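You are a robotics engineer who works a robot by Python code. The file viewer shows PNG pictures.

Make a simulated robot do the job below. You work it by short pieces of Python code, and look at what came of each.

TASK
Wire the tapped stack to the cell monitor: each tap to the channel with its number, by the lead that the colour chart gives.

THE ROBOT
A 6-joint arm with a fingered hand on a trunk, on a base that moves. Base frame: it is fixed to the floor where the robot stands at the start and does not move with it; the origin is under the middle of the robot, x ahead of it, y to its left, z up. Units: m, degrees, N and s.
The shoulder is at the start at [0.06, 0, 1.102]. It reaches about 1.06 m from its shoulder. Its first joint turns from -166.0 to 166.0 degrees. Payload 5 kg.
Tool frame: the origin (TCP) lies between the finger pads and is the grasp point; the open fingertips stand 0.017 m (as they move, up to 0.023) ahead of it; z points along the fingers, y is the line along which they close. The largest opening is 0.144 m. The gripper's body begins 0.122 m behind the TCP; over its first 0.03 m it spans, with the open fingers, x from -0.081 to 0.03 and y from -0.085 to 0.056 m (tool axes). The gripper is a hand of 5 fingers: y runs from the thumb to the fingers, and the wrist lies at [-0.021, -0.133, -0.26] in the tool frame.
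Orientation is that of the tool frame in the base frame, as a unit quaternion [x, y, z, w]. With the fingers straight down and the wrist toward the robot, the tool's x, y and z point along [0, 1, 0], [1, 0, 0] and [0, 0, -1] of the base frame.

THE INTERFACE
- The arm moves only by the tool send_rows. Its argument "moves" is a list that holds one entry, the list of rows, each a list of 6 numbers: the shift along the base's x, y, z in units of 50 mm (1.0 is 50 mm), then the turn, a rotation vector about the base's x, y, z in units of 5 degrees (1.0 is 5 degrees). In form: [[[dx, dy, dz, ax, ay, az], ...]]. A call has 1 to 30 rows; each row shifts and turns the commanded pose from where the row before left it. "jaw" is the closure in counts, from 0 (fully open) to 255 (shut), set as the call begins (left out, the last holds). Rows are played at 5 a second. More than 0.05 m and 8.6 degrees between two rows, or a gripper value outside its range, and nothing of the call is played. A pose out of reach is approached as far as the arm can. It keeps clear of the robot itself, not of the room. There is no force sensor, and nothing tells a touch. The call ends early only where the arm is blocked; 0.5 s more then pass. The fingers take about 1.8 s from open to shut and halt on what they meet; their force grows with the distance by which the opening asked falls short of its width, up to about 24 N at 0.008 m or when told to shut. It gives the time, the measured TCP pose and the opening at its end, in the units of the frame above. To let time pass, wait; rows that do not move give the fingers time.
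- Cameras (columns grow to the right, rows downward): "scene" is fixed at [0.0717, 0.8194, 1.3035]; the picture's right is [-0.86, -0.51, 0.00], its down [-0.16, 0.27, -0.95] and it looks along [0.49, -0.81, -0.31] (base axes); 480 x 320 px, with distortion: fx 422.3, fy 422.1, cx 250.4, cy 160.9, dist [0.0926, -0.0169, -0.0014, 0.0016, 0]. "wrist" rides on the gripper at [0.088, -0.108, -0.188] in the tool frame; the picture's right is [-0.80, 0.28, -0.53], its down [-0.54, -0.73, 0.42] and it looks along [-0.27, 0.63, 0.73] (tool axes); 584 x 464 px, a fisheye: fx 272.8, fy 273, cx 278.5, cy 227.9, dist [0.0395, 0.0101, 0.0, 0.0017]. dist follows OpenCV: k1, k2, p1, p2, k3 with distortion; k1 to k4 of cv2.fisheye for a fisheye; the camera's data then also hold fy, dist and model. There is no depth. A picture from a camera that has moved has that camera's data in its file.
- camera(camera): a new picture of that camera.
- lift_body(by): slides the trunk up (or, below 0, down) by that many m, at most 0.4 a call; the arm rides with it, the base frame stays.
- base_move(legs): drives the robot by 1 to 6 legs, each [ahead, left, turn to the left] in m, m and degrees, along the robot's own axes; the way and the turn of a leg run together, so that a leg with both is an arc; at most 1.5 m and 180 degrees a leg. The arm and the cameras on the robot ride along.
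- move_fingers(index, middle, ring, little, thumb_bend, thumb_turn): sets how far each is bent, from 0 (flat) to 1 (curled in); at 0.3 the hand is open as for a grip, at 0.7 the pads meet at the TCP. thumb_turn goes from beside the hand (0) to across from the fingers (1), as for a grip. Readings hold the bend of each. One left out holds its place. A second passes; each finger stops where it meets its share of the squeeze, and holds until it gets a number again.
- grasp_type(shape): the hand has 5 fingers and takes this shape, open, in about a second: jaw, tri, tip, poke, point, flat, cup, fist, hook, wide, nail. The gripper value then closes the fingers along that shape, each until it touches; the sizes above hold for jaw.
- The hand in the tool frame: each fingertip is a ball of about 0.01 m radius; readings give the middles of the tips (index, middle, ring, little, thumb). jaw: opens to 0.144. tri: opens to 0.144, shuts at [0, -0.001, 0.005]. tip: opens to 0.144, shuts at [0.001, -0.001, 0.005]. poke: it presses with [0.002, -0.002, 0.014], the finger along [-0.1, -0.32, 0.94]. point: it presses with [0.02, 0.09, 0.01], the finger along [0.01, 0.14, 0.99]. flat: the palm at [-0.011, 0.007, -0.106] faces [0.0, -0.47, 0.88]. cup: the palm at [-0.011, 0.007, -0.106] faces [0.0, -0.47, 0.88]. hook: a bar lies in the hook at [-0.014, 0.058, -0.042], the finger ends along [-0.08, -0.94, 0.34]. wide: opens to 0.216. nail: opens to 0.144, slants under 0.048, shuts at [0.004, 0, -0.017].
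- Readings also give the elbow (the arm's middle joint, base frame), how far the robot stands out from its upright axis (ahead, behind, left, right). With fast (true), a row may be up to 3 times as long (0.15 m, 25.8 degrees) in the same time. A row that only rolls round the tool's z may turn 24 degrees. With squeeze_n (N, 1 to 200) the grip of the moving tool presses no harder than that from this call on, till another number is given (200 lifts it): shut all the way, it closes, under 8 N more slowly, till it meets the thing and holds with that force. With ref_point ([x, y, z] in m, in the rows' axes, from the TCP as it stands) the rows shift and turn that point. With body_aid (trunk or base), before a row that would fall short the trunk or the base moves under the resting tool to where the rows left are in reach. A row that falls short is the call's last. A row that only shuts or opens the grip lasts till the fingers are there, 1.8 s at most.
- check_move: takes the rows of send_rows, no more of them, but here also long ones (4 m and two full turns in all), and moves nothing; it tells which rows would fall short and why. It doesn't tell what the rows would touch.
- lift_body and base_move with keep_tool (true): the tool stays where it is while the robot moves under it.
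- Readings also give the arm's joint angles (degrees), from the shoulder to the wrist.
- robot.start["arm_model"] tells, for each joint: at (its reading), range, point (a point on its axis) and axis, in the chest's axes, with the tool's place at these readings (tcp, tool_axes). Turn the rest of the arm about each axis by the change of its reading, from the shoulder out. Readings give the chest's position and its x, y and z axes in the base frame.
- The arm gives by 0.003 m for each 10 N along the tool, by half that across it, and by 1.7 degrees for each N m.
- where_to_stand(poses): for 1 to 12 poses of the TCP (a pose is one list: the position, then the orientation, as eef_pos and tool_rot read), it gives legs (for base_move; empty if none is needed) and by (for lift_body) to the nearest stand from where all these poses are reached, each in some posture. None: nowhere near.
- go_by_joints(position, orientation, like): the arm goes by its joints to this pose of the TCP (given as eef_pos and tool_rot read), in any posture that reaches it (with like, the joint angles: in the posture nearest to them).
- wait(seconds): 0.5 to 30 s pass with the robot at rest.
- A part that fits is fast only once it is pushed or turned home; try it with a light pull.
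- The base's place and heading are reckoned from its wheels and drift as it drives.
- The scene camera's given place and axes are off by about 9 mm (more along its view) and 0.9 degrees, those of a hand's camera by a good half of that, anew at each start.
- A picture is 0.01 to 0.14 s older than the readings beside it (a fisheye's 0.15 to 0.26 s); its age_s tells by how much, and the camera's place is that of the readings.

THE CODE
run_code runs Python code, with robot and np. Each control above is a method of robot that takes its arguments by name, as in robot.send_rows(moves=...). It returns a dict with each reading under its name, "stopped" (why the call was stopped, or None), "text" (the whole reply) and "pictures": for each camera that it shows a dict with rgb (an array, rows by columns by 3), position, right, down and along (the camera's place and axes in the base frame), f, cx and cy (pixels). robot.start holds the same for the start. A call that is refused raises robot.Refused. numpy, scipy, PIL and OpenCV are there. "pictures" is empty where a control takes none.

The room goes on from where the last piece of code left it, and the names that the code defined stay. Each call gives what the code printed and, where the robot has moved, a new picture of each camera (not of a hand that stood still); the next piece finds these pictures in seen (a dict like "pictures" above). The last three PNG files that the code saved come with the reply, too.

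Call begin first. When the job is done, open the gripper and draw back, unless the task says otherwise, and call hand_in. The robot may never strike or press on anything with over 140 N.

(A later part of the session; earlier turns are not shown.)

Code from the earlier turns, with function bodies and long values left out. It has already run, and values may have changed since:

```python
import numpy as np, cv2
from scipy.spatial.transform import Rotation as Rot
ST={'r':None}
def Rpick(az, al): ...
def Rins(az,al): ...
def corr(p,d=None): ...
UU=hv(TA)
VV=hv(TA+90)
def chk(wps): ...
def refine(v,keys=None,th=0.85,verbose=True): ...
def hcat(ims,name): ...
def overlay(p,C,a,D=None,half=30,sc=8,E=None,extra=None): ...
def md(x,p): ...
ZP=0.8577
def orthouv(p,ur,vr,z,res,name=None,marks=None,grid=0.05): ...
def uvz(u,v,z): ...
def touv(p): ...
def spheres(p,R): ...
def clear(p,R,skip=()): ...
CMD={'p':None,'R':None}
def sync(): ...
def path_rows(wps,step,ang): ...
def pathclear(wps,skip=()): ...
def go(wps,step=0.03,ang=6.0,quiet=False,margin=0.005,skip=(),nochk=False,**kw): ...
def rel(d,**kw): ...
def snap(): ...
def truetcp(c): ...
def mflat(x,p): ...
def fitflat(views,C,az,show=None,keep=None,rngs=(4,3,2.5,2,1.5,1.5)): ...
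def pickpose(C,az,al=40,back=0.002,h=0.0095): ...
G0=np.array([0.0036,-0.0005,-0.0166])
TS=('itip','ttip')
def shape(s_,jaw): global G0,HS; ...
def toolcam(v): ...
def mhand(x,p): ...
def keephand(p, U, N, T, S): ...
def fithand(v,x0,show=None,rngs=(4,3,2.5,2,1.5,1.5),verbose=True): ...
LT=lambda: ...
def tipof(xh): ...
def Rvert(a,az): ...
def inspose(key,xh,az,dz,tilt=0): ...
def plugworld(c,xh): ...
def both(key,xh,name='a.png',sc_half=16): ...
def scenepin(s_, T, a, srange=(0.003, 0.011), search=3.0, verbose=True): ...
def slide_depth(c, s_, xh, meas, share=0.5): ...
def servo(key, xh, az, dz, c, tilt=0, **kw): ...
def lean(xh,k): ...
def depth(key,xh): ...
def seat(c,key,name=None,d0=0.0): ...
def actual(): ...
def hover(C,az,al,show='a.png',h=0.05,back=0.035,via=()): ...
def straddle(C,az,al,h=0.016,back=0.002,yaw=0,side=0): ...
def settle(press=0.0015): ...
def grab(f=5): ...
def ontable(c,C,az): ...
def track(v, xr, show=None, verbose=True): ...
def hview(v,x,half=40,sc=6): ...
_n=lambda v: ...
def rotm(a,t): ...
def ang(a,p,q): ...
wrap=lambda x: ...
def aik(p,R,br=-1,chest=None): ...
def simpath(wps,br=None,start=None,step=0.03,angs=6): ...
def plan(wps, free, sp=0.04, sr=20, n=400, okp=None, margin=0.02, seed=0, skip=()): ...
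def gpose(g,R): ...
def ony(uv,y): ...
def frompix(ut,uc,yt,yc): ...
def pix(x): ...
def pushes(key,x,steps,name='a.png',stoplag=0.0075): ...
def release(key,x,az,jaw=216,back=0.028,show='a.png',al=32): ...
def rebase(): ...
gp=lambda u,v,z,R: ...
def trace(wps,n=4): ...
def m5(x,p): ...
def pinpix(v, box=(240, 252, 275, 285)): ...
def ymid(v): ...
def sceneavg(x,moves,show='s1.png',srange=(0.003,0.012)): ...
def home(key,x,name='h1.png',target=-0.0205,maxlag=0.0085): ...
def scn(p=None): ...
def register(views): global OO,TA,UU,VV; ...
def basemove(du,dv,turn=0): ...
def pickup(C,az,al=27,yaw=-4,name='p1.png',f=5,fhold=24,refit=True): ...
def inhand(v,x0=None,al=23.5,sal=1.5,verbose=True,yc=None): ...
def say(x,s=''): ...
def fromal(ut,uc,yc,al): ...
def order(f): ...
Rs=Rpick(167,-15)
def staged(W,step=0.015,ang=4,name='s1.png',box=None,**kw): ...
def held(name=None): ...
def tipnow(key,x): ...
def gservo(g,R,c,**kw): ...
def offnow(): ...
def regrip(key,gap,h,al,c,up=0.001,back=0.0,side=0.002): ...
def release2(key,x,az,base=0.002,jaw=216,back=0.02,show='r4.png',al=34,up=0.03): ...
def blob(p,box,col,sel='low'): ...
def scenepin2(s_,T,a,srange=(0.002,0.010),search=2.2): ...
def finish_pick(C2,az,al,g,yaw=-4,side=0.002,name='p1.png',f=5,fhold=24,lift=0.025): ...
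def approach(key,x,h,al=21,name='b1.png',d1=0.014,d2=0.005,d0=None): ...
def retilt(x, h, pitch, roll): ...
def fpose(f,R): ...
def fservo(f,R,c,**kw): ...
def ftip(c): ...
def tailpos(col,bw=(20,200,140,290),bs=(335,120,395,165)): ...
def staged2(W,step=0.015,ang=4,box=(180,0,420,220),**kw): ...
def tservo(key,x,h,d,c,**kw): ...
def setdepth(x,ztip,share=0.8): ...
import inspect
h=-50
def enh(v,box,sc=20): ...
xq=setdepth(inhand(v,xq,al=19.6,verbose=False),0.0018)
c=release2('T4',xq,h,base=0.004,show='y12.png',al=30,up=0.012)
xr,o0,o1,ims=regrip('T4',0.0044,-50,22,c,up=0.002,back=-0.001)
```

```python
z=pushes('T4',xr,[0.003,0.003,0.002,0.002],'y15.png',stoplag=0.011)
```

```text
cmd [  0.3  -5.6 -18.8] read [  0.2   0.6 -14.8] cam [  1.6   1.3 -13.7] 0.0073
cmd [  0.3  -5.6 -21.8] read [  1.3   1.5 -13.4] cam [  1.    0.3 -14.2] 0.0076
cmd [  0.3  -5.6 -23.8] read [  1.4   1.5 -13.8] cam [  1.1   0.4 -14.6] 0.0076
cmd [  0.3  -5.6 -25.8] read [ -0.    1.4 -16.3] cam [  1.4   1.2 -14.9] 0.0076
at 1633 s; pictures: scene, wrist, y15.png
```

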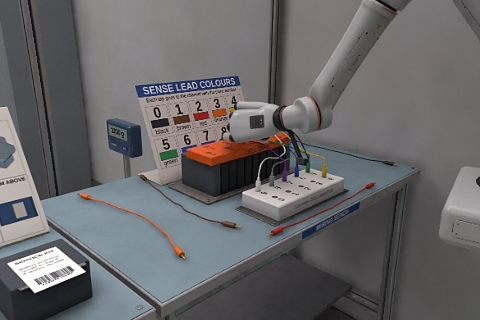

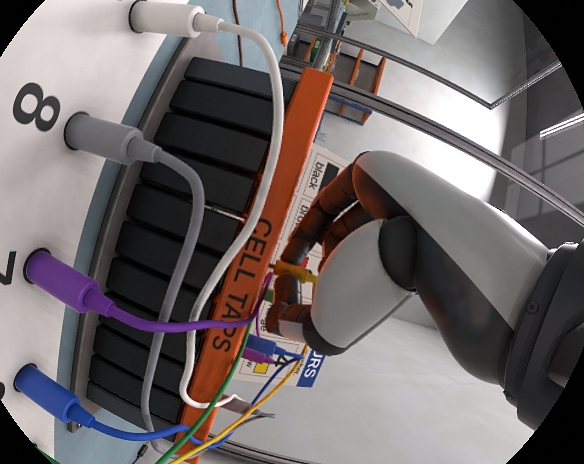

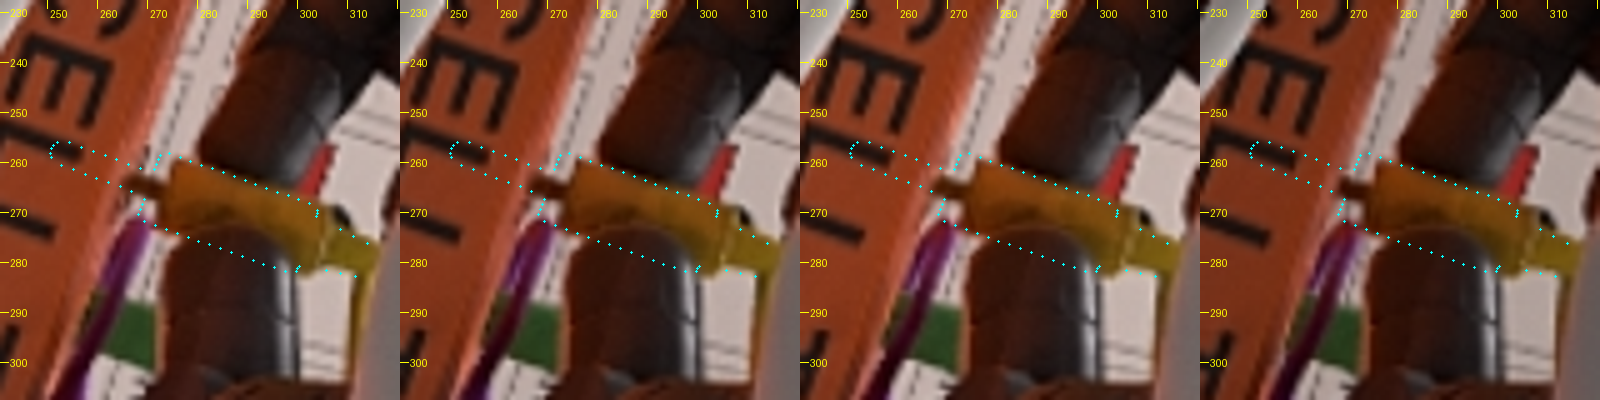

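```python
v=snap(); c=corr(v); tp,tR=truetcp(c)
print('rot offs deg',np.round(Rot.from_matrix(tR@CMD['R'].T).as_rotvec(degrees=True),2),'axis world',np.round(plugworld(c,xr)[1],3))
ims=[]
for (pi,ro) in [(2,0),(-4,0),(2,2),(0,-4),(0,2)]:
    xr=retilt(xr,-50,pi,ro); c,z,zc=depth('T4',xr); ims.append(hview(c,xr,half=36,sc=5))
    if z<-0.0185: break
hcat(ims,'y16.png')
```

```text
rot offs deg [0.26 0.11 0.12] axis world [ 0.006  0.004 -1.   ]
plug C [  5.7  -1.7 -16.5] alpha 24.2 yaw -0.3 tip [33.9 -1.8 -3.9] r -16.5 px [[250.7, 257.9], [286.0, 270.0]] 
cmd [  0.3  -5.6 -25.8] read [  0.8  -1.5 -18.4] cam [  1.6   0.4 -18.4] 0.0075
plug C [  5.7  -1.7 -16.5] alpha 20.2 yaw -0.3 tip [34.7 -1.8 -5.9] r -18.7 px [[251.0, 256.6], [286.0, 270.0]] 
cmd [  0.3  -5.6 -25.8] read [  0.6  -0.9 -18.7] cam [  1.9   1.1 -19.4] 0.0075
at 1636 s; pictures: scene, wrist, y16.png
```

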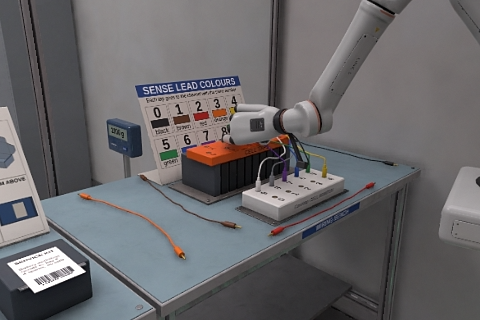

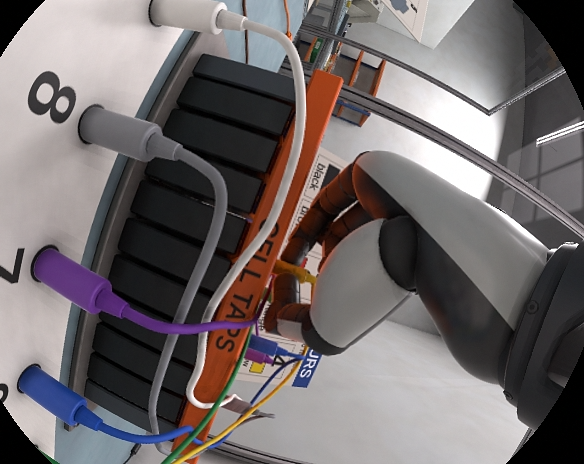

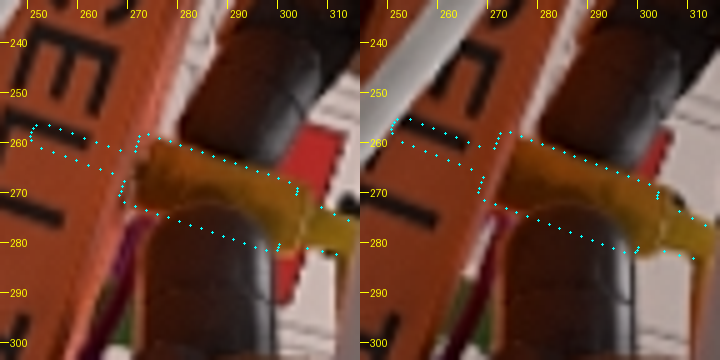

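```python
xr=retilt(xr,-50,2,0)
z=pushes('T4',xr,[0.0015],'y17.png',stoplag=0.011)
c=release2('T4',xr,-50,base=0.004,show='y18.png',al=34,up=0.03)
```

```text
plug C [  5.7  -1.7 -16.5] alpha 22.2 yaw -0.3 tip [34.3 -1.8 -4.8] r -17.6 px [[250.8, 257.3], [286.0, 270.0]] 
cmd [  0.3  -5.6 -27.3] read [  1.7   0.5 -20. ] cam [  1.6  -0.2 -19.3] 0.0075
cmd [  0.3  -5.6 -27.3] read [  1.7   0.5 -20. ] cam [  1.6  -0.3 -19.3] 0.0075
t 1644.4 uvz [ 0.7208 -0.0431  1.0272] err [-0.8  7.7  0.6] deg 0.8 q [ -7.5  20.4 120.2  39.2 -30.3 -82.3] w 0.0223 clr (0.0262, 'cover', 'idip')
refine 3 rms 0.02 [ 0.3  0.  -0. ] [-0.09  0.08 -0.04]
T4 gap mm 3.0 res 0.14
at 1645 s; pictures: scene, wrist, y17.png, y18.png
```

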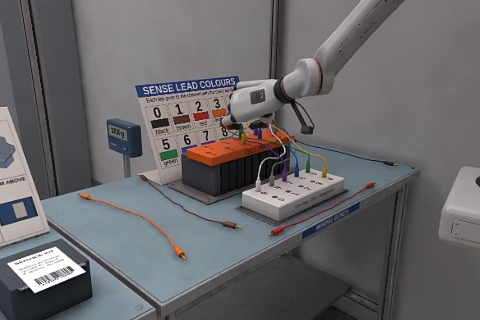

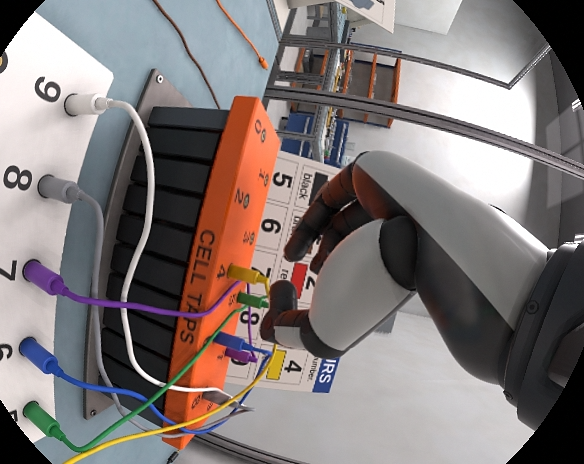

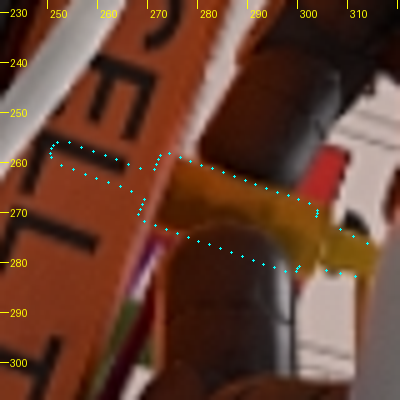

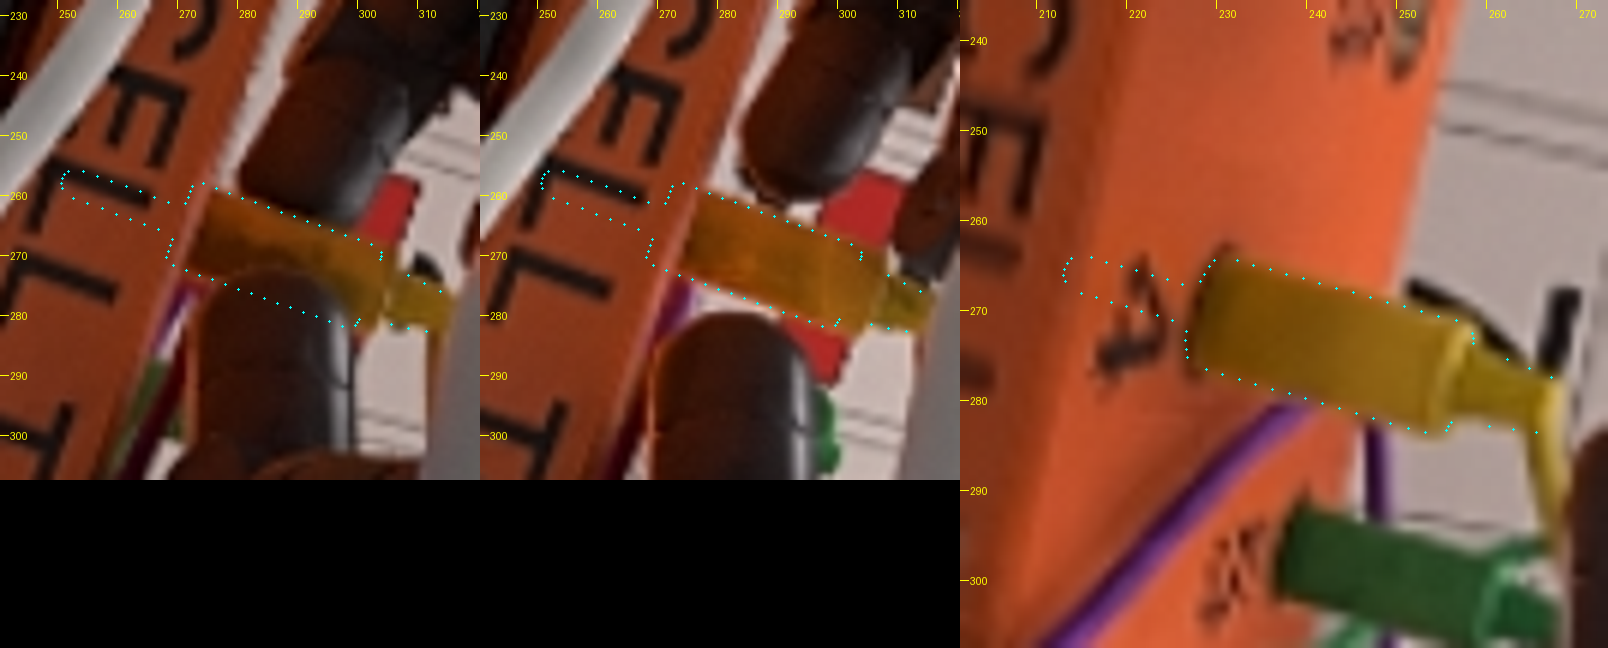

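```python
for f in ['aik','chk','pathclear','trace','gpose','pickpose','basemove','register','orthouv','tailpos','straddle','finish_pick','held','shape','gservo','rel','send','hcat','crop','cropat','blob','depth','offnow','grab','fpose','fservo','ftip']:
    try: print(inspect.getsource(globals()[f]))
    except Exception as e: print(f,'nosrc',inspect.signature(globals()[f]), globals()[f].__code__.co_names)
g=CMD['p']+CMD['R']@G0
W=[gpose(g+[0,0,0.07]-UU*0.01,Rins(-45,36)),gpose(uvz(0.69,-0.04,1.15),Rs)]
print(chk(W))
```

```text
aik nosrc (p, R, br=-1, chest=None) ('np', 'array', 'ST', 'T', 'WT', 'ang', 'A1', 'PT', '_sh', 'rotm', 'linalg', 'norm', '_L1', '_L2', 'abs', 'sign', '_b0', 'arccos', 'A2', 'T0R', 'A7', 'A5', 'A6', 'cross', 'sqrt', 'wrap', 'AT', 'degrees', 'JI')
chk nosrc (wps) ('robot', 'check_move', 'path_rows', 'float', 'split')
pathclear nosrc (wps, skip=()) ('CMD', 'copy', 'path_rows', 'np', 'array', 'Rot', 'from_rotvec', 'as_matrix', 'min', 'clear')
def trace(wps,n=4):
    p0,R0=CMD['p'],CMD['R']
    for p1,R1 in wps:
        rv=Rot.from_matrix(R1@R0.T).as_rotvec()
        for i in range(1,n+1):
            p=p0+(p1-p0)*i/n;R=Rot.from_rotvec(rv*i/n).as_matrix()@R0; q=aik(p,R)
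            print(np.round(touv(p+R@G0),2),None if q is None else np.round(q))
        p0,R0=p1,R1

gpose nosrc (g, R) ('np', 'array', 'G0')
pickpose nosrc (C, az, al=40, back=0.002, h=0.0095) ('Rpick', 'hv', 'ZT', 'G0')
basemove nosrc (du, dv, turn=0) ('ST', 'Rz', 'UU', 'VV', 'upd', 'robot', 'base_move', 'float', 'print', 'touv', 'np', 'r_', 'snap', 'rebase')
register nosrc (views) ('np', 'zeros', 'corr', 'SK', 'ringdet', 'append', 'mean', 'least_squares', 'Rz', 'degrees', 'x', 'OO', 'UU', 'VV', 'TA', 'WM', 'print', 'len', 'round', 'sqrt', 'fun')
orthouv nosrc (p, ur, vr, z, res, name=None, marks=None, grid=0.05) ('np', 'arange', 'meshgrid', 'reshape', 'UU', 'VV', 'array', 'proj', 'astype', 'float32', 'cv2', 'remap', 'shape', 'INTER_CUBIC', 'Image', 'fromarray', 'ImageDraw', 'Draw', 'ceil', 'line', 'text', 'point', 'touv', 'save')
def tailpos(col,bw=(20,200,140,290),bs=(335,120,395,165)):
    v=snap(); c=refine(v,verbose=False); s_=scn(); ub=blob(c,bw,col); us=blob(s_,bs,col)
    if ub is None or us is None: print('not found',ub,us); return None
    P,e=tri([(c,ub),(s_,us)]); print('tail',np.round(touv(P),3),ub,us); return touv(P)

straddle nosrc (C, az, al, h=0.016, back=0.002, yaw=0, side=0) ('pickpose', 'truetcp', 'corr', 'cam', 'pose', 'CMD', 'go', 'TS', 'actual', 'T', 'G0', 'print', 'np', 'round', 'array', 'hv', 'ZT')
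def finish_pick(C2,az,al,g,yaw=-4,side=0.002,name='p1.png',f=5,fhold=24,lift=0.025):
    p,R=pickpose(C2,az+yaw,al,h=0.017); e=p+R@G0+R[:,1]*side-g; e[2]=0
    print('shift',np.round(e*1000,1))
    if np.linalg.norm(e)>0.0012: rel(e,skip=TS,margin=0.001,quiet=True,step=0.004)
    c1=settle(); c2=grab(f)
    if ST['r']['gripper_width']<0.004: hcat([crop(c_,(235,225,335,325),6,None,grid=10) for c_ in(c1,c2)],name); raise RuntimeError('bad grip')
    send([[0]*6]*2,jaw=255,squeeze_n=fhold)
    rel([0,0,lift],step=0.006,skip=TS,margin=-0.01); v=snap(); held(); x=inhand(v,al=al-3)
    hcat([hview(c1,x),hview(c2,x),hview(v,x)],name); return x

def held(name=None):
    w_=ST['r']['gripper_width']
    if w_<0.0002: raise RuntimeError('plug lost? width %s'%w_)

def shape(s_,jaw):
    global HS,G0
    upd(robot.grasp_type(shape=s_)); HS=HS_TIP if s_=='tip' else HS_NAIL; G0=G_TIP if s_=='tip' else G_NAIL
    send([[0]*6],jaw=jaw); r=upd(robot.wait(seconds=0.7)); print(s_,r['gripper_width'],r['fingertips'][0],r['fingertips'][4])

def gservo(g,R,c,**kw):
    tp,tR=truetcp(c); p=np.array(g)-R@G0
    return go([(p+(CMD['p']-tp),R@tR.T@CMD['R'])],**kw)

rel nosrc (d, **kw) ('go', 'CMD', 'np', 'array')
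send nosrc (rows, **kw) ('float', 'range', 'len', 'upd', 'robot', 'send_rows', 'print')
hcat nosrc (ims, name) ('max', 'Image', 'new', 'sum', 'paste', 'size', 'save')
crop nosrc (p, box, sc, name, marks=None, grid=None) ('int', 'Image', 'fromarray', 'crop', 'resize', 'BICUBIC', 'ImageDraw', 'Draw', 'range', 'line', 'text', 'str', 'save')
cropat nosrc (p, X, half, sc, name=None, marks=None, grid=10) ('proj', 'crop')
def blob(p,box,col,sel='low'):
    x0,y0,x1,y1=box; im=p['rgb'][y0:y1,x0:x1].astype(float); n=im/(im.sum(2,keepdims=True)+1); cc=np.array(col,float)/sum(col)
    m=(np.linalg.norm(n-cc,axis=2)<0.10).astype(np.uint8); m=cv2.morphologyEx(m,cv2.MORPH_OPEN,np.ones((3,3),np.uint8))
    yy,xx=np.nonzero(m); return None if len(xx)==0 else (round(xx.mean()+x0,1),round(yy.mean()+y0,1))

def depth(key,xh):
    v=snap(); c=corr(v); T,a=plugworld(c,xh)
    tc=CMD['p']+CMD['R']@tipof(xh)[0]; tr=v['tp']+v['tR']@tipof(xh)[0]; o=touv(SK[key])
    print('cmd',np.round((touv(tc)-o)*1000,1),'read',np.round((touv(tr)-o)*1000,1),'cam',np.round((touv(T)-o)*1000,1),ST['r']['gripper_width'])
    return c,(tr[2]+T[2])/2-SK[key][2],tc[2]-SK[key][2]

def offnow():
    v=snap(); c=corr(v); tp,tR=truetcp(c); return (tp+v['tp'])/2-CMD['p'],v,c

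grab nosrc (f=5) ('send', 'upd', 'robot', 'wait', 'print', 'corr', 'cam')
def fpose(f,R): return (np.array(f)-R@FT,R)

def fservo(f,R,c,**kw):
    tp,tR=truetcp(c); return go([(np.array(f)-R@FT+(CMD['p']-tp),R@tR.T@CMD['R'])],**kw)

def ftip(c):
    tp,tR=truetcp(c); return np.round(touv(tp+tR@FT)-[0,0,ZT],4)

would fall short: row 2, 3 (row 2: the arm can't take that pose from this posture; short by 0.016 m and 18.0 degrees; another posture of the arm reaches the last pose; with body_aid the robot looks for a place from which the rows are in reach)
at 1645 s; pictures: scene, wrist
```

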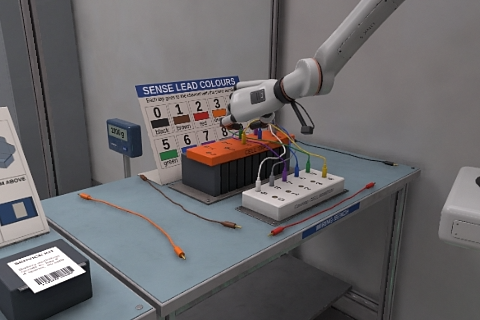

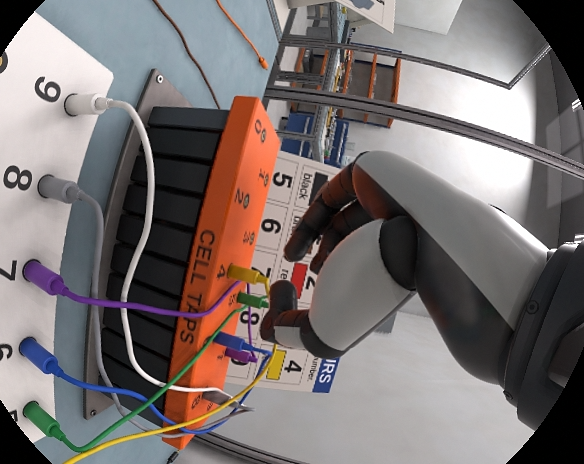

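```python
print([ (j['range']) for j in robot.start['arm_model']['joints']] if 'joints' in robot.start['arm_model'] else robot.start['arm_model'].keys())
W=[gpose(g+[0,0,0.08]-UU*0.01,Rins(-48,26)),gpose(uvz(0.70,-0.04,1.14),Rins(-13,26)),gpose(uvz(0.69,-0.04,1.15),Rs)]
trace(W); print(chk(W))
```

```text
dict_keys(['at', 'range', 'point', 'axis', 'slides', 'tcp', 'tool_axes'])
[ 0.71 -0.04  1.05] [ -7.  18. 122.  38. -32. -82.]
[ 0.71 -0.04  1.07] [ -7.  16. 123.  39. -32. -84.]
[ 0.7  -0.04  1.09] [ -8.  13. 124.  40. -33. -87.]
[ 0.7  -0.04  1.11] [ -8.  11. 124.  41. -33. -89.]
[ 0.7  -0.04  1.12] [ -3.   9. 126.  13. -29. -70.]
[ 0.7  -0.04  1.13] [  2.   8. 126. -18. -30. -47.]
[ 0.7  -0.04  1.13] [  7.   8. 125. -42. -36. -27.]
[ 0.7  -0.04  1.14] [ 12.  10. 122. -58. -45. -13.]
[ 0.7  -0.04  1.14] [ 12.  10. 114. -84. -42.  18.]
[ 0.69 -0.04  1.15] [  12.   13.  105. -104.  -49.   49.]
[ 0.69 -0.04  1.15] [  12.   18.   94. -115.  -61.   72.]
[ 0.69 -0.04  1.15] [  12.   25.   81. -117.  -76.   92.]
every row is in reach
at 1645 s; pictures: scene, wrist
```

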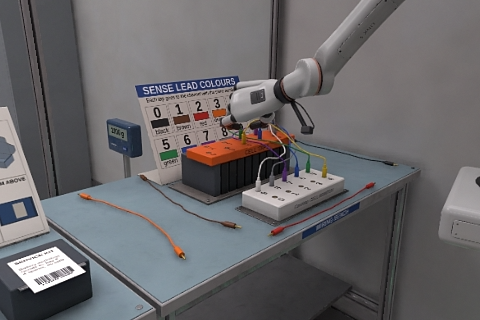

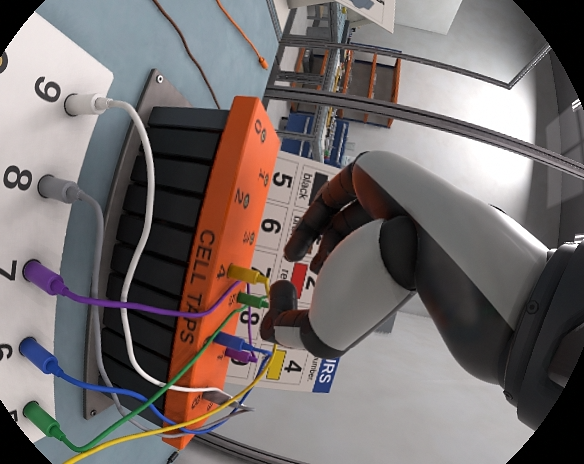

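```python
print(robot.start['arm_model']['range'])
go(W,step=0.025,ang=6,skip=TS)
c=refine(snap())
hcat([orthouv(c,(0.66,0.84),(-0.28,0.14),0.978,0.0005,None,grid=0.05),orthouv(c,(0.47,0.65),(-0.28,0.14),0.8957,0.0005,None,grid=0.05)],'y19.png')
```

```text
[[-164.0, 164.0], [-84.0, 118.0], [0.0, 0.0], [2.0, 147.0], [-164.0, 164.0], [-164.0, 164.0], [-172.0, 172.0]]
t 1649.8 uvz [ 0.6976 -0.0335  1.1379] err [1.2 5.9 3. ] deg 0.6 q [  11.1   25.7   80.3 -117.3  -76.6   92.4] w 0.0223 clr (0.0627, 'cover', 'idip')
refine 9 rms 0.09 [ 0.3 -0.5 -0. ] [0.01 0.08 0.04]
at 1650 s; pictures: scene, wrist, y19.png
```

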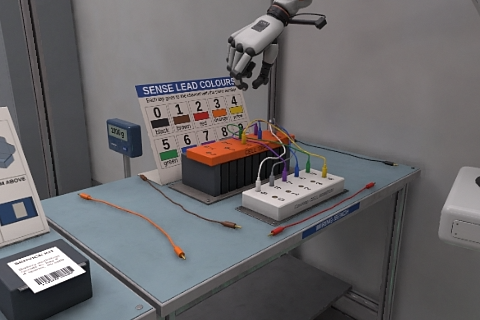

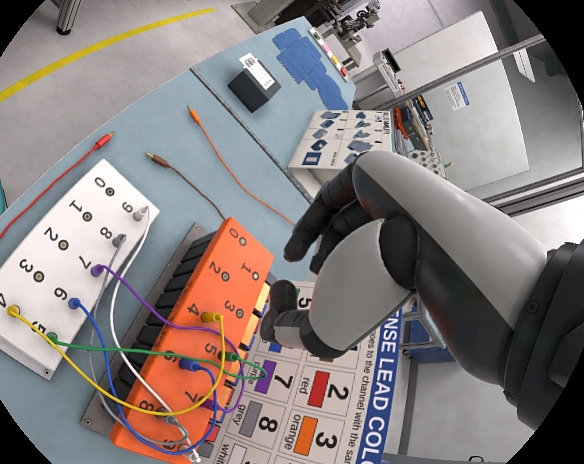

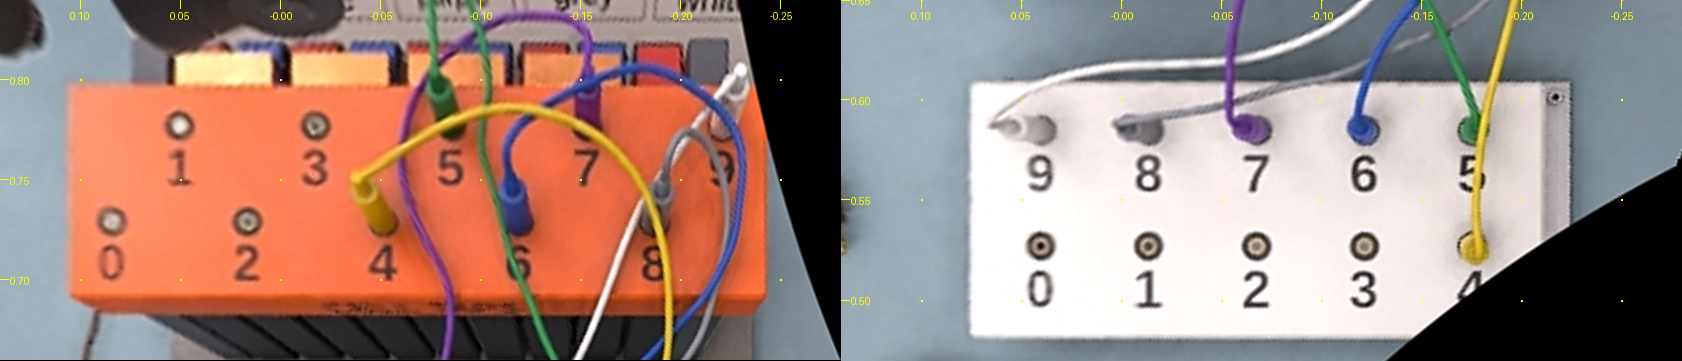

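```python
x0=np.array([0.0025,-0.002,-0.010,np.radians(20.5),0])
PL={'pO':pickpose(uvz(0.533,0.338,ZP),153,27),'pB':pickpose(uvz(0.55,0.176,ZP),185,27),'pR':pickpose(uvz(0.56,-0.383,ZP),167,25),'pRedL':pickpose(uvz(0.45,0.119,ZP),77,27),'pRedR':pickpose(uvz(0.45,-0.30,ZP),-103,27),
 'hi':gpose(uvz(0.545,0.0,1.40),Rins(-12,44)),'hiR':gpose(uvz(0.53,-0.36,1.39),Rins(-22,42))}
for k in ['M3','M2','M1','M0']: PL[k]=inspose(k,x0,-36,-0.017)
for k in ['T3','T1']: PL[k]=inspose(k,x0,-92,-0.017)
for k in ['T2','T0']: PL[k]=inspose(k,x0,-50,-0.017)
for du,dv in [(0,0),(-0.12,0),(-0.08,0.12),(-0.12,0.12),(-0.05,0.25),(-0.12,0.25)]:
    print('---',du,dv)
    d=UU*du+VV*dv
    for k,(p,R) in PL.items():
        q=aik(p-d,R); print('  ',k,None if q is None else np.round(q))
```

```text
--- 0 0
   pO [ -19.   63.   65. -106.  -63.  126.]
   pB [ -10.   70.   51. -109. -101.  121.]
   pR [  41.   69.   54. -118. -118.  105.]
   pRedL [-20.  27. 142.  13. -40.  50.]
   pRedR [  11.   44.  104. -175.  -88.   50.]
   hi [   5.  -18.  104. -122.  -62.   85.]
   hiR [  57.   -7.   96.  -92. -100.   65.]
   M3 [   5.   36.  153.   23. -100.  -48.]
   M2 [ -9.  36. 151.  35. -98. -47.]
   M1 [-20.  36. 148.  45. -93. -48.]
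   M0 [-30.  36. 143.  52. -87. -52.]
   T3 [ -21.   56.   74.  115.  -80. -108.]
   T1 [ -25.   63.   61.  122.  -85. -112.]
   T2 [-16.  34. 116.  51. -56. -80.]
   T0 [-23.  38. 108.  61. -56. -87.]
--- -0.12 0
   pO None
   pB None
   pR None
   pRedL [-11.  35. 125.  -5. -28.  54.]
   pRedR [  11.   58.   76. -167. -105.   53.]
   hi [   7.    1.   85. -120.  -63.   83.]
   hiR [ 48.   8.  79. -97. -90.  68.]
   M3 [  8.  38. 136.  12. -80. -53.]
   M2 [ -1.  38. 135.  21. -79. -55.]
   M1 [-10.  39. 132.  29. -76. -57.]
   M0 [-17.  40. 128.  36. -73. -60.]
   T3 [ -16.   80.   27.  122.  -77. -133.]
   T1 None
   T2 [-11.  46.  93.  47. -43. -89.]
   T0 [-16.  50.  86.  58. -43. -98.]
--- -0.08 0.12
   pO [  -7.   66.   59. -107.  -75.  126.]
   pB [   1.   85.   24. -102. -125.  134.]
   pR None
   pRedL [  5.  29. 137. -21. -38.  60.]
   pRedR [  22.   54.   84. -179.  -96.   43.]
   hi [  23.   -5.   91. -108.  -77.   74.]
   hiR [  61.   17.   68.  -89. -106.   70.]
   M3 [ 30.  37. 140.  -9. -85. -51.]
   M2 [ 20.  37. 142.   2. -86. -52.]
   M1 [  9.  37. 142.  13. -86. -52.]
   M0 [ -1.  37. 141.  23. -85. -53.]
   T3 [  -8.   58.   69.  104.  -68. -114.]
   T1 [ -13.   63.   60.  112.  -73. -118.]
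   T2 [  0.  38. 109.  28. -48. -73.]
   T0 [ -7.  40. 105.  39. -48. -80.]
--- -0.12 0.12
   pO [  -6.   75.   42. -108.  -82.  135.]
   pB None
   pR None
   pRedL [  6.  32. 130. -27. -34.  63.]
   pRedR [  22.   59.   74. -175. -102.   44.]
   hi [  22.    2.   85. -108.  -77.   75.]
   hiR [  58.   22.   61.  -90. -105.   72.]
   M3 [ 28.  38. 134. -10. -80. -50.]
   M2 [ 19.  38. 136.  -0. -81. -52.]
   M1 [ 10.  38. 136.  10. -81. -53.]
   M0 [  1.  38. 135.  19. -79. -54.]
   T3 [  -7.   65.   56.  107.  -66. -122.]
   T1 [ -12.   71.   44.  115.  -72. -127.]
   T2 [  1.  42. 101.  27. -44. -76.]
   T0 [ -6.  44.  97.  38. -44. -83.]
--- -0.05 0.25
   pO [   3.   56.   79. -108.  -75.  112.]
   pB [  11.   69.   53. -114. -113.  112.]
   pR None
   pRedL [ 28.  28. 141. -45. -44.  65.]
   pRedR [ 35.  54.  83. 172. -91.  33.]
   hi [ 41.  -3.  89. -96. -96.  70.]
   hiR [  71.   37.   39.  -76. -127.   84.]
   M3 [ 53.  38. 135. -34. -83. -47.]
   M2 [ 46.  37. 140. -25. -85. -50.]
   M1 [ 36.  36. 143. -14. -88. -51.]
   M0 [ 26.  36. 146.  -2. -90. -52.]
   T3 [   2.   49.   87.   88.  -60. -104.]
   T1 [  -4.   51.   83.   96.  -65. -107.]
   T2 [ 15.  33. 118.   8. -52. -60.]
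   T0 [  7.  34. 117.  19. -52. -66.]
--- -0.12 0.25
   pO [   4.   68.   57. -108.  -85.  124.]
   pB None
   pR None
   pRedL [ 25.  33. 129. -51. -39.  73.]
   pRedR [  33.   64.   64.  179. -102.   34.]
   hi [ 37.   8.  77. -98. -93.  72.]
   hiR None
   M3 [ 47.  41. 126. -32. -77. -44.]
   M2 [ 40.  40. 130. -23. -78. -47.]
   M1 [ 32.  39. 133. -14. -80. -50.]
   M0 [ 23.  38. 135.  -4. -81. -51.]
   T3 [   3.   59.   68.   93.  -56. -117.]
   T1 [  -2.   61.   63.  101.  -61. -119.]
   T2 [ 15.  40. 104.   5. -44. -62.]
   T0 [  8.  41. 103.  17. -44. -69.]
at 1650 s; pictures: none, as the robot has not moved
```

```python
for du,dz in [(0,0.08),(0,0.12),(-0.03,0.08)]:
    print('---',du,dz)
    d=UU*du+np.array([0,0,dz])
    for k,(p,R) in PL.items():
        q=aik(p-d,R); print('  ',k,None if q is None else np.round(q))
print({k:v for k,v in ST['r'].items() if k not in('pictures','text')})
print(robot.start['text'][:1500])
```

```text
--- 0 0.08
   pO [ -19.   73.   60. -104.  -61.  121.]
   pB [ -10.   81.   43. -110.  -98.  119.]
   pR [  41.   79.   47. -121. -113.  101.]
   pRedL [-20.  44. 137.  16. -53.  54.]
   pRedR [  11.   55.  100. -179.  -80.   50.]
   hi [   5.  -19.  116. -118.  -53.   72.]
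   hiR [ 57.  -8. 108. -94. -92.  52.]
   M3 [   5.   55.  145.   30. -114.  -42.]
   M2 [  -9.   54.  143.   42. -111.  -39.]
   M1 [ -20.   53.  140.   50. -105.  -40.]
   M0 [-30.  53. 136.  56. -98. -44.]
   T3 [ -21.   65.   70.  113.  -79. -102.]
   T1 [ -25.   71.   56.  120.  -84. -108.]
   T2 [-16.  46. 112.  50. -64. -72.]
   T0 [-23.  49. 105.  59. -62. -79.]
--- 0 0.12
   pO [ -19.   78.   55. -104.  -60.  120.]
   pB [ -10.   87.   37. -110.  -98.  119.]
   pR [  41.   85.   41. -121. -113.  101.]
   pRedL [-20.  51. 133.  17. -57.  56.]
   pRedR [ 11.  60.  97. 180. -77.  50.]
   hi [   5.  -19.  121. -115.  -48.   64.]
   hiR [ 57.  -7. 113. -94. -88.  46.]
   M3 [   5.   63.  140.   33. -119.  -40.]
   M2 [  -9.   62.  138.   44. -115.  -37.]
   M1 [ -20.   61.  135.   52. -109.  -37.]
   M0 [ -30.   60.  131.   57. -101.  -41.]
   T3 [ -21.   70.   67.  112.  -79. -100.]
   T1 [ -25.   77.   53.  120.  -84. -106.]
   T2 [-16.  52. 109.  50. -67. -69.]
   T0 [-23.  54. 102.  59. -65. -75.]
--- -0.03 0.08
   pO [ -18.   78.   50. -106.  -65.  127.]
   pB [  -9.   93.   20. -105. -111.  131.]
   pR [  40.   87.   30. -113. -124.  111.]
   pRedL [-17.  44. 133.  12. -49.  53.]
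   pRedR [  11.   57.   93. -177.  -84.   50.]
   hi [   5.  -14.  111. -117.  -53.   70.]
   hiR [ 55.  -4. 104. -95. -89.  52.]
   M3 [   6.   54.  141.   26. -108.  -45.]
   M2 [  -6.   53.  140.   36. -105.  -43.]
   M1 [ -17.   53.  137.   44. -100.  -44.]
   M0 [-26.  53. 133.  50. -94. -47.]
   T3 [ -19.   69.   62.  113.  -78. -107.]
   T1 [ -24.   77.   46.  121.  -83. -114.]
   T2 [-15.  48. 107.  48. -60. -75.]
   T0 [-21.  51. 100.  57. -59. -81.]
{'stopped': None, 't': 1650.3, 'eef_pos': [0.6717, -0.1922, 1.138], 'tool_rot': [0.106, 0.986, -0.016, 0.13], 'gripper_width': 0.0223, 'shape': 'nail', 'bend': [0.72, 0.93, 0.95, 0.96, 0.49, 1.0], 'fingertips': [[0.0029, 0.0217, -0.0148], [-0.0132, -0.0068, -0.0668], [-0.0361, -0.0101, -0.079], [-0.0507, -0.012, -0.0881], [0.002, -0.0222, -0.0186]], 'joint angles': [11.1, 25.6, 0.0, 80.3, -117.3, -76.6, 92.4], 'elbow': [0.1976, -0.2322, 1.4689], 'trunk travel left (down, up)': [-0.578, 0.012], 'robot x, y, heading': [-0.0486, -0.1912, -0.4], 'stands out': [0.785, 0.319, 0.319, 0.319], 'chest position': [-0.0457, -0.1946, 1.1687], 'chest axes': [[1.0, -0.0039, -0.0013], [0.0039, 1.0, -0.0002], [0.0013, 0.0002, 1.0]]}
t: 0.0
eef_pos: [-0.0403, -0.4563, 1.0899]
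tool_rot: [0.707, 0.707, 0.001, 0.0]
gripper_width: 0.1437
shape: jaw
bend: [0.3, 0.3, 0.3, 0.3, 0.3, 0.97]
fingertips: [[0.0091, 0.0808, 0.005], [-0.0164, 0.0826, 0.0064], [-0.0393, 0.0831, -0.0001], [-0.0619, 0.0803, -0.0256], [-0.0002, -0.0824, 0.0031]]
joint angles: [116.0, 14.4, 0.0, 92.7, -3.3, 110.9, -156.7]
elbow: [0.0039, -0.1149, 1.4374]
trunk travel left (down, up): [-0.511, 0.079]
robot x, y, heading: [0.0007, 0.0034, -0.1]
stands out: [0.319, 0.319, 0.319, 0.545]
chest position: [-0.0018, -0.0006, 1.1012]
chest axes: [[1.0, 0.0, 0.0009], [0.0, 1.0, 0.0009], [-0.0009, -0.0009, 1.0]]
at 1650 s; pictures: none, as the robot has not moved
```

```python
PL['pR2']=pickpose(uvz(0.535,-0.37,ZP),167,25)
d=UU*-0.065
for k,(p,R) in PL.items():
    q=aik(p-d,R); print('  ',k,None if q is None else np.round(q))
import dis
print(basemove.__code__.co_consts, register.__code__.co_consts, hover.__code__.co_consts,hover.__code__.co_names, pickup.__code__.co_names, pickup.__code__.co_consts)
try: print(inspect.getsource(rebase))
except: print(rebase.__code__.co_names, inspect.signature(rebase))
```

```text
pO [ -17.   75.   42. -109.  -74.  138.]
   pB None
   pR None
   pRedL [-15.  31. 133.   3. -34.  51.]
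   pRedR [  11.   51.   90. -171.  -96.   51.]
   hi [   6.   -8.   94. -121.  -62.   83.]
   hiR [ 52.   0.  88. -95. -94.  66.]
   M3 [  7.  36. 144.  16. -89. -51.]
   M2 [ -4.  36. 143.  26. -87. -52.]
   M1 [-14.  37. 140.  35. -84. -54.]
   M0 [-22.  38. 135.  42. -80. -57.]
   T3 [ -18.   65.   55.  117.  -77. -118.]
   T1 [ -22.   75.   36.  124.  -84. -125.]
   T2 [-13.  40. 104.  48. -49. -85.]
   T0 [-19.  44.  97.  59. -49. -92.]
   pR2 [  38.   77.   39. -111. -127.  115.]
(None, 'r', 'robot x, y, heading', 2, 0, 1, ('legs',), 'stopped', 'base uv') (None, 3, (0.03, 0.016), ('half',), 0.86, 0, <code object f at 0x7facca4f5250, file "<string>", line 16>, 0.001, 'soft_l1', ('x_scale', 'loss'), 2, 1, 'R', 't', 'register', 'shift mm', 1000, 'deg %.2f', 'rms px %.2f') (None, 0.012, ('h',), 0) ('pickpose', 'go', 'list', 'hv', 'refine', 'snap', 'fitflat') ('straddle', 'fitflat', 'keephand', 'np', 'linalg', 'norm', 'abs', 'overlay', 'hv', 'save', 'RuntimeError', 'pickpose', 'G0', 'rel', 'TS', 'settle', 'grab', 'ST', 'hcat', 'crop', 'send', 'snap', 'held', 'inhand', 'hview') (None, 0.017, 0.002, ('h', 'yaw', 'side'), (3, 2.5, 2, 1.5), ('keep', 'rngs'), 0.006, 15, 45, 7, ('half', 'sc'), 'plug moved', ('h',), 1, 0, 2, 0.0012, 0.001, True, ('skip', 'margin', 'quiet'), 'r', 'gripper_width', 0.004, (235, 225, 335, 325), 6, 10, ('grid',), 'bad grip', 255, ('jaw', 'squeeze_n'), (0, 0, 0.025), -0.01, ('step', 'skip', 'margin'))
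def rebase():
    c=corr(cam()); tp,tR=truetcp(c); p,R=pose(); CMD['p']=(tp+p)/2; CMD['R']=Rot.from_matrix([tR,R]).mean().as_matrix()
at 1650 s; pictures: none, as the robot has not moved
```

```python
basemove(-0.062,0)
v1=snap(); c=refine(v1)
go([gpose(uvz(0.66,0.0,1.15),Rs)],step=0.025,skip=TS); v2=snap(); c=refine(v2)
go([gpose(uvz(0.62,0.06,1.12),Rpick(167,0))],step=0.025,skip=TS); v3=snap(); c=refine(v3)
```

```text
[-0.1076, -0.1802, -0.3] None base uv [-0.0637 -0.2001  0.    ]
refine 6 rms 0.03 [-0.5 -0.1  0.4] [-0.05 -0.   -0.02]
t 1653.6 uvz [0.667  0.0016 1.1362] err [-0.5  1.3  1.3] deg 0.3 q [   8.    31.6   71.6 -118.6  -76.6   97.4] w 0.0223 clr (0.1717, 'cover', 'idip')
refine 8 rms 0.05 [-0.4 -0.2  0.2] [-0.1  -0.02 -0.01]
t 1655.4 uvz [0.6241 0.0608 1.1043] err [0.5 0.2 0.9] deg 0.4 q [   3.    38.5   64.6 -116.4  -87.7  115.4] w 0.0223 clr (0.1562, 'cover', 'tip_j')
refine 6 rms 0.04 [ 0.  -0.1 -0. ] [-0.07  0.01  0.01]
at 1656 s; pictures: scene, wrist
```

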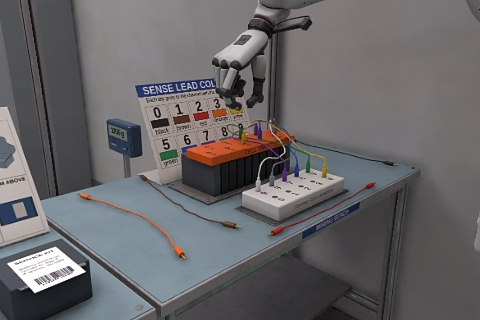

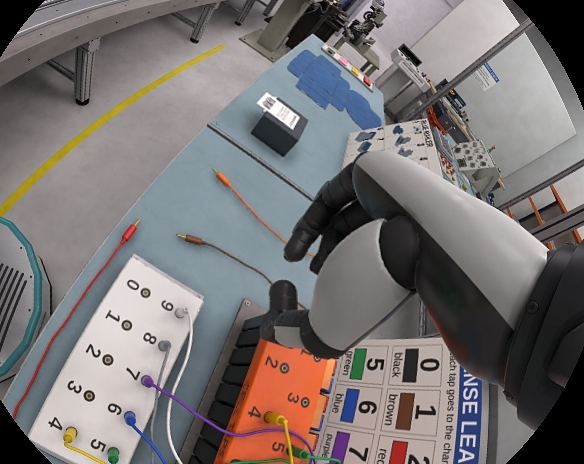

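```python
out=hover(uvz(0.533,0.338,ZP),153,27,'o1.png',via=[gpose(uvz(0.58,0.28,1.05),Rpick(158,15))])
print(out)
```

```text
t 1659.8 uvz [0.5656 0.3283 0.8963] err [ 0.2 -2.5 -1. ] deg 0.2 q [ -14.8   77.8   29.6 -109.   -83.5  149.1] w 0.0223 clr (0.0513, 'table', 'itip')
no sockets
flat fit uv [0.5312 0.3358 0.8577] az 151.6 med res 0.08
(array([0.5942, 0.2054, 0.8577]), np.float64(151.5642766043498), {'position': array([0.5796, 0.0845, 1.1081]), 'right': array([ 0.9787, -0.175 ,  0.1074]), 'down': array([-0.0735, -0.7869, -0.6127]), 'along': array([ 0.1918,  0.5917, -0.783 ]), 'f': 272.8, 'cx': 278.5, 'cy': 227.9, 'fy': 273.0, 'dist': array([0.0395, 0.0101, 0.    , 0.0017]), 'model': 'fisheye', 'age_s': 0.21, 'rgb': array([[[1, 1, 2],
        [0, 0, 0],
        [1, 0, 0],
        ...,
        [0, 0, 0],
        [0, 0, 0],
        [0, 0, 1]],

       [[0, 0, 0],
        [1, 0, 0],
        [2, 1, 1],
        ...,
        [0, 0, 0],
        [1, 1, 1],
        [0, 0, 0]],

       [[0, 0, 0],
        [0, 0, 0],
        [0, 0, 0],
        ...,
        [1, 2, 1],
        [0, 0, 0],
        [2, 1, 1]],

       ...,

       [[1, 0, 0],
        [0, 0, 0],
        [0, 0, 0],
        ...,
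        [1, 1, 0],
        [1, 1, 0],
        [0, 0, 0]],

       [[1, 0, 1],
        [0, 0, 0],
        [0, 0, 0],
        ...,
        [1, 0, 0],
        [1, 0, 0],
        [1, 0, 0]],

       [[0, 0, 0],
        [1, 0, 0],
        [1, 1, 0],
        ...,
        [1, 1, 0],
        [2, 1, 1],
        [1, 0, 0]]], shape=(464, 584, 3), dtype=uint8), 'tp': array([0.626 , 0.1903, 0.8964]), 'tR': array([[-0.7928,  0.4553, -0.4051],
       [ 0.4071,  0.8903,  0.2038],
       [ 0.4535, -0.0033, -0.8913]]), 'q': [-14.8, 77.8, 0.0, 29.5, -109.0, -83.6, 149.1], 'tips': [[0.0029, 0.0217, -0.0148], [-0.0132, -0.0068, -0.0668], [-0.0361, -0.0101, -0.079], [-0.0507, -0.012, -0.0881], [0.002, -0.0222, -0.0186]], 'raw': (array([0.5829, 0.0914, 1.1035]), array([[ 0.9776, -0.0707,  0.1982],
       [-0.1777, -0.7819,  0.5976],
       [ 0.1127, -0.6194, -0.7769]])), 'lab': array([[[ 0.293 ,  0.1406, -0.375 ],
        [ 0.    ,  0.    ,  0.    ],
        [ 0.061 ,  0.2656,  0.0938],
        ...,
        [ 0.    ,  0.    ,  0.    ],
        [ 0.    ,  0.    ,  0.    ],
        [ 0.0183,  0.1406, -0.375 ]],

       [[ 0.    ,  0.    ,  0.    ],
        [ 0.061 ,  0.2656,  0.0938],
        [ 0.3296,  0.2656,  0.0938],
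        ...,
        [ 0.    ,  0.    ,  0.    ],
        [ 0.2747,  0.    ,  0.    ],
        [ 0.    ,  0.    ,  0.    ]],

       [[ 0.    ,  0.    ,  0.    ],
        [ 0.    ,  0.    ,  0.    ],
        [ 0.    ,  0.    ,  0.    ],
        ...,
        [ 0.47  , -0.3906,  0.2812],
        [ 0.    ,  0.    ,  0.    ],
        [ 0.3296,  0.2656,  0.0938]],

       ...,

       [[ 0.061 ,  0.2656,  0.0938],
        [ 0.    ,  0.    ,  0.    ],
        [ 0.    ,  0.    ,  0.    ],
        ...,
        [ 0.2563, -0.1406,  0.375 ],
        [ 0.2563, -0.1406,  0.375 ],
        [ 0.    ,  0.    ,  0.    ]],

       [[ 0.0793,  0.4062, -0.2812],
        [ 0.    ,  0.    ,  0.    ],
        [ 0.    ,  0.    ,  0.    ],
        ...,
        [ 0.061 ,  0.2656,  0.0938],
        [ 0.061 ,  0.2656,  0.0938],
        [ 0.061 ,  0.2656,  0.0938]],

       [[ 0.    ,  0.    ,  0.    ],
        [ 0.061 ,  0.2656,  0.0938],
        [ 0.2563, -0.1406,  0.375 ],
        ...,
        [ 0.2563, -0.1406,  0.375 ],
        [ 0.3296,  0.2656,  0.0938],
        [ 0.061 ,  0.2656,  0.0938]]], shape=(464, 584, 3), dtype=float32)})
at 1660 s; pictures: scene, wrist, o1.png
```

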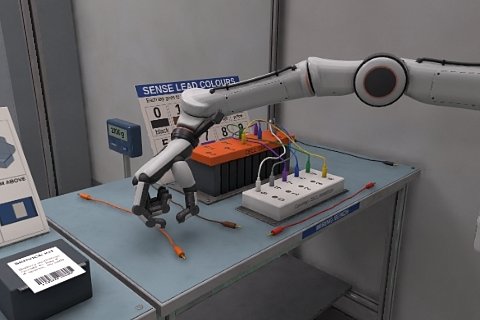

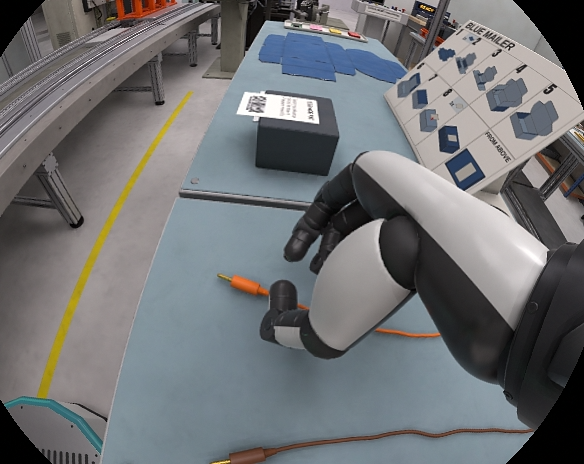

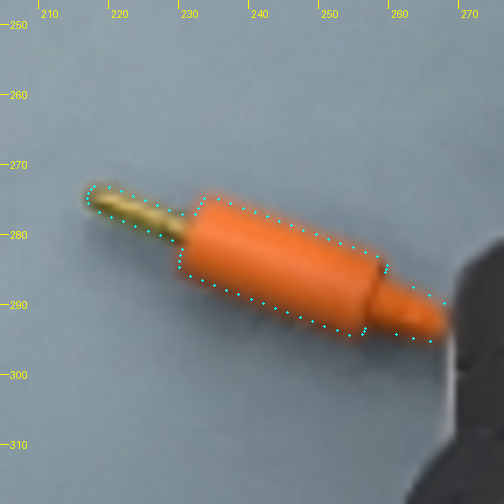

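```python
C,az,_=out
xo=pickup(C,az,27,name='o2.png')
```

```text
straddle: G-plug along,side,height mm [-2.7  2.  16.3]
flat fit uv [0.5321 0.3379 0.8577] az 152.2 med res 0.25
G height 16.1 -> 9.8
closed 0.0061 [0.0049, 0.0117, -0.0163] [0.003, -0.0167, -0.018]
t 1670.1 uvz [0.5301 0.3408 0.8694] err [-0.3 -0.4  0.4] deg 0.3 q [ -16.9   66.8   54.3 -108.6  -65.5  135.8] w 0.0048 clr (0.0165, 'table', 'rpip')
plug C [  3.2  -2.5 -11.3] alpha 23.4 yaw -6.6 tip [31.4 -6.   1. ] r -11.1 px [[248.9, 265.3], [284.6, 274.1]] res 0.20 w 0.0048
at 1671 s; pictures: scene, wrist, o2.png
```

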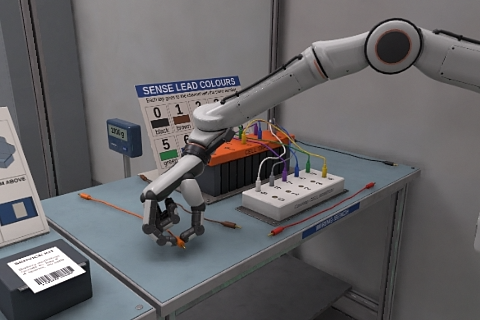

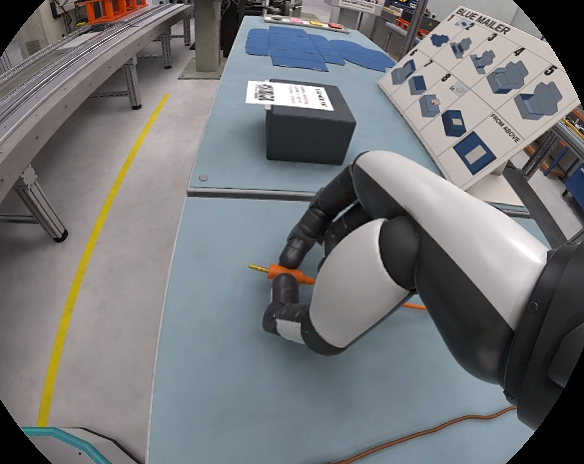

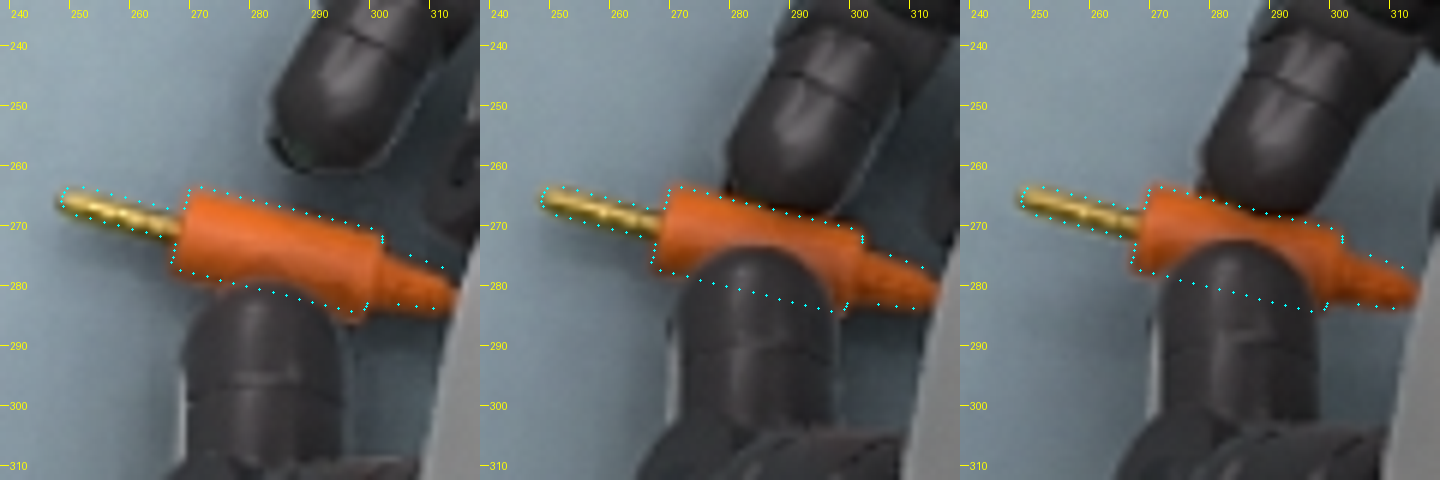

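```python
W=[gpose(uvz(0.57,0.33,1.02),Rpick(158,10)),gpose(uvz(0.61,0.33,1.18),Rpick(164,-20)),gpose(uvz(0.60,0.32,1.30),Rins(-15,48)),gpose(uvz(0.55,0.28,1.40),Rins(-15,44))]
trace(W,2); print(chk(W))
staged(W,step=0.015,ang=3,name='o3.png')
```

```text
[0.55 0.33 0.95] [ -17.   61.   53. -115.  -68.  136.]
[0.57 0.33 1.02] [ -18.   56.   49. -121.  -72.  138.]
[0.59 0.33 1.1 ] [ -20.   47.   54. -131.  -64.  132.]
[0.61 0.33 1.18] [ -22.   40.   56. -141.  -58.  127.]
[0.6  0.33 1.24] [ -24.   31.   63. -150.  -48.  123.]
[0.6  0.32 1.3 ] [ -27.   24.   69. -160.  -40.  122.]
[0.57 0.3  1.35] [ -27.   17.   71. -162.  -43.  124.]
[0.55 0.28 1.4 ] [ -28.   12.   72. -163.  -46.  126.]
every row is in reach
t 1673.2 uvz [0.5746 0.33   1.0036] err [ 3.7 -1.3  0.6] deg 0.4 q [ -18.    57.4   47.7 -121.1  -72.7  138.7] w 0.005 clr (0.0466, 'table', 'tip_j')
t 1676.1 uvz [0.6216 0.3299 1.1651] err [ 2.4 -0.8 -0.5] deg 0.2 q [ -21.9   40.1   54.6 -140.3  -58.2  126.5] w 0.0043 clr (0.1698, 'chartL', 'lpip')
t 1679.5 uvz [0.6156 0.3224 1.2899] err [ 2.3  1.8 -0.2] deg 0.4 q [ -26.7   24.5   67.3 -159.8  -41.   122.4] w 0.0047 clr (0.2012, 'chartL', 'rpip')
t 1683.4 uvz [0.5657 0.2809 1.3908] err [ 1.5  0.5 -0.3] deg 0.1 q [ -27.7   12.5   71.4 -162.9  -46.4  126.5] w 0.004 clr (0.2883, 'chartL', 'idip')
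at 1684 s; pictures: scene, wrist, o3.png
```

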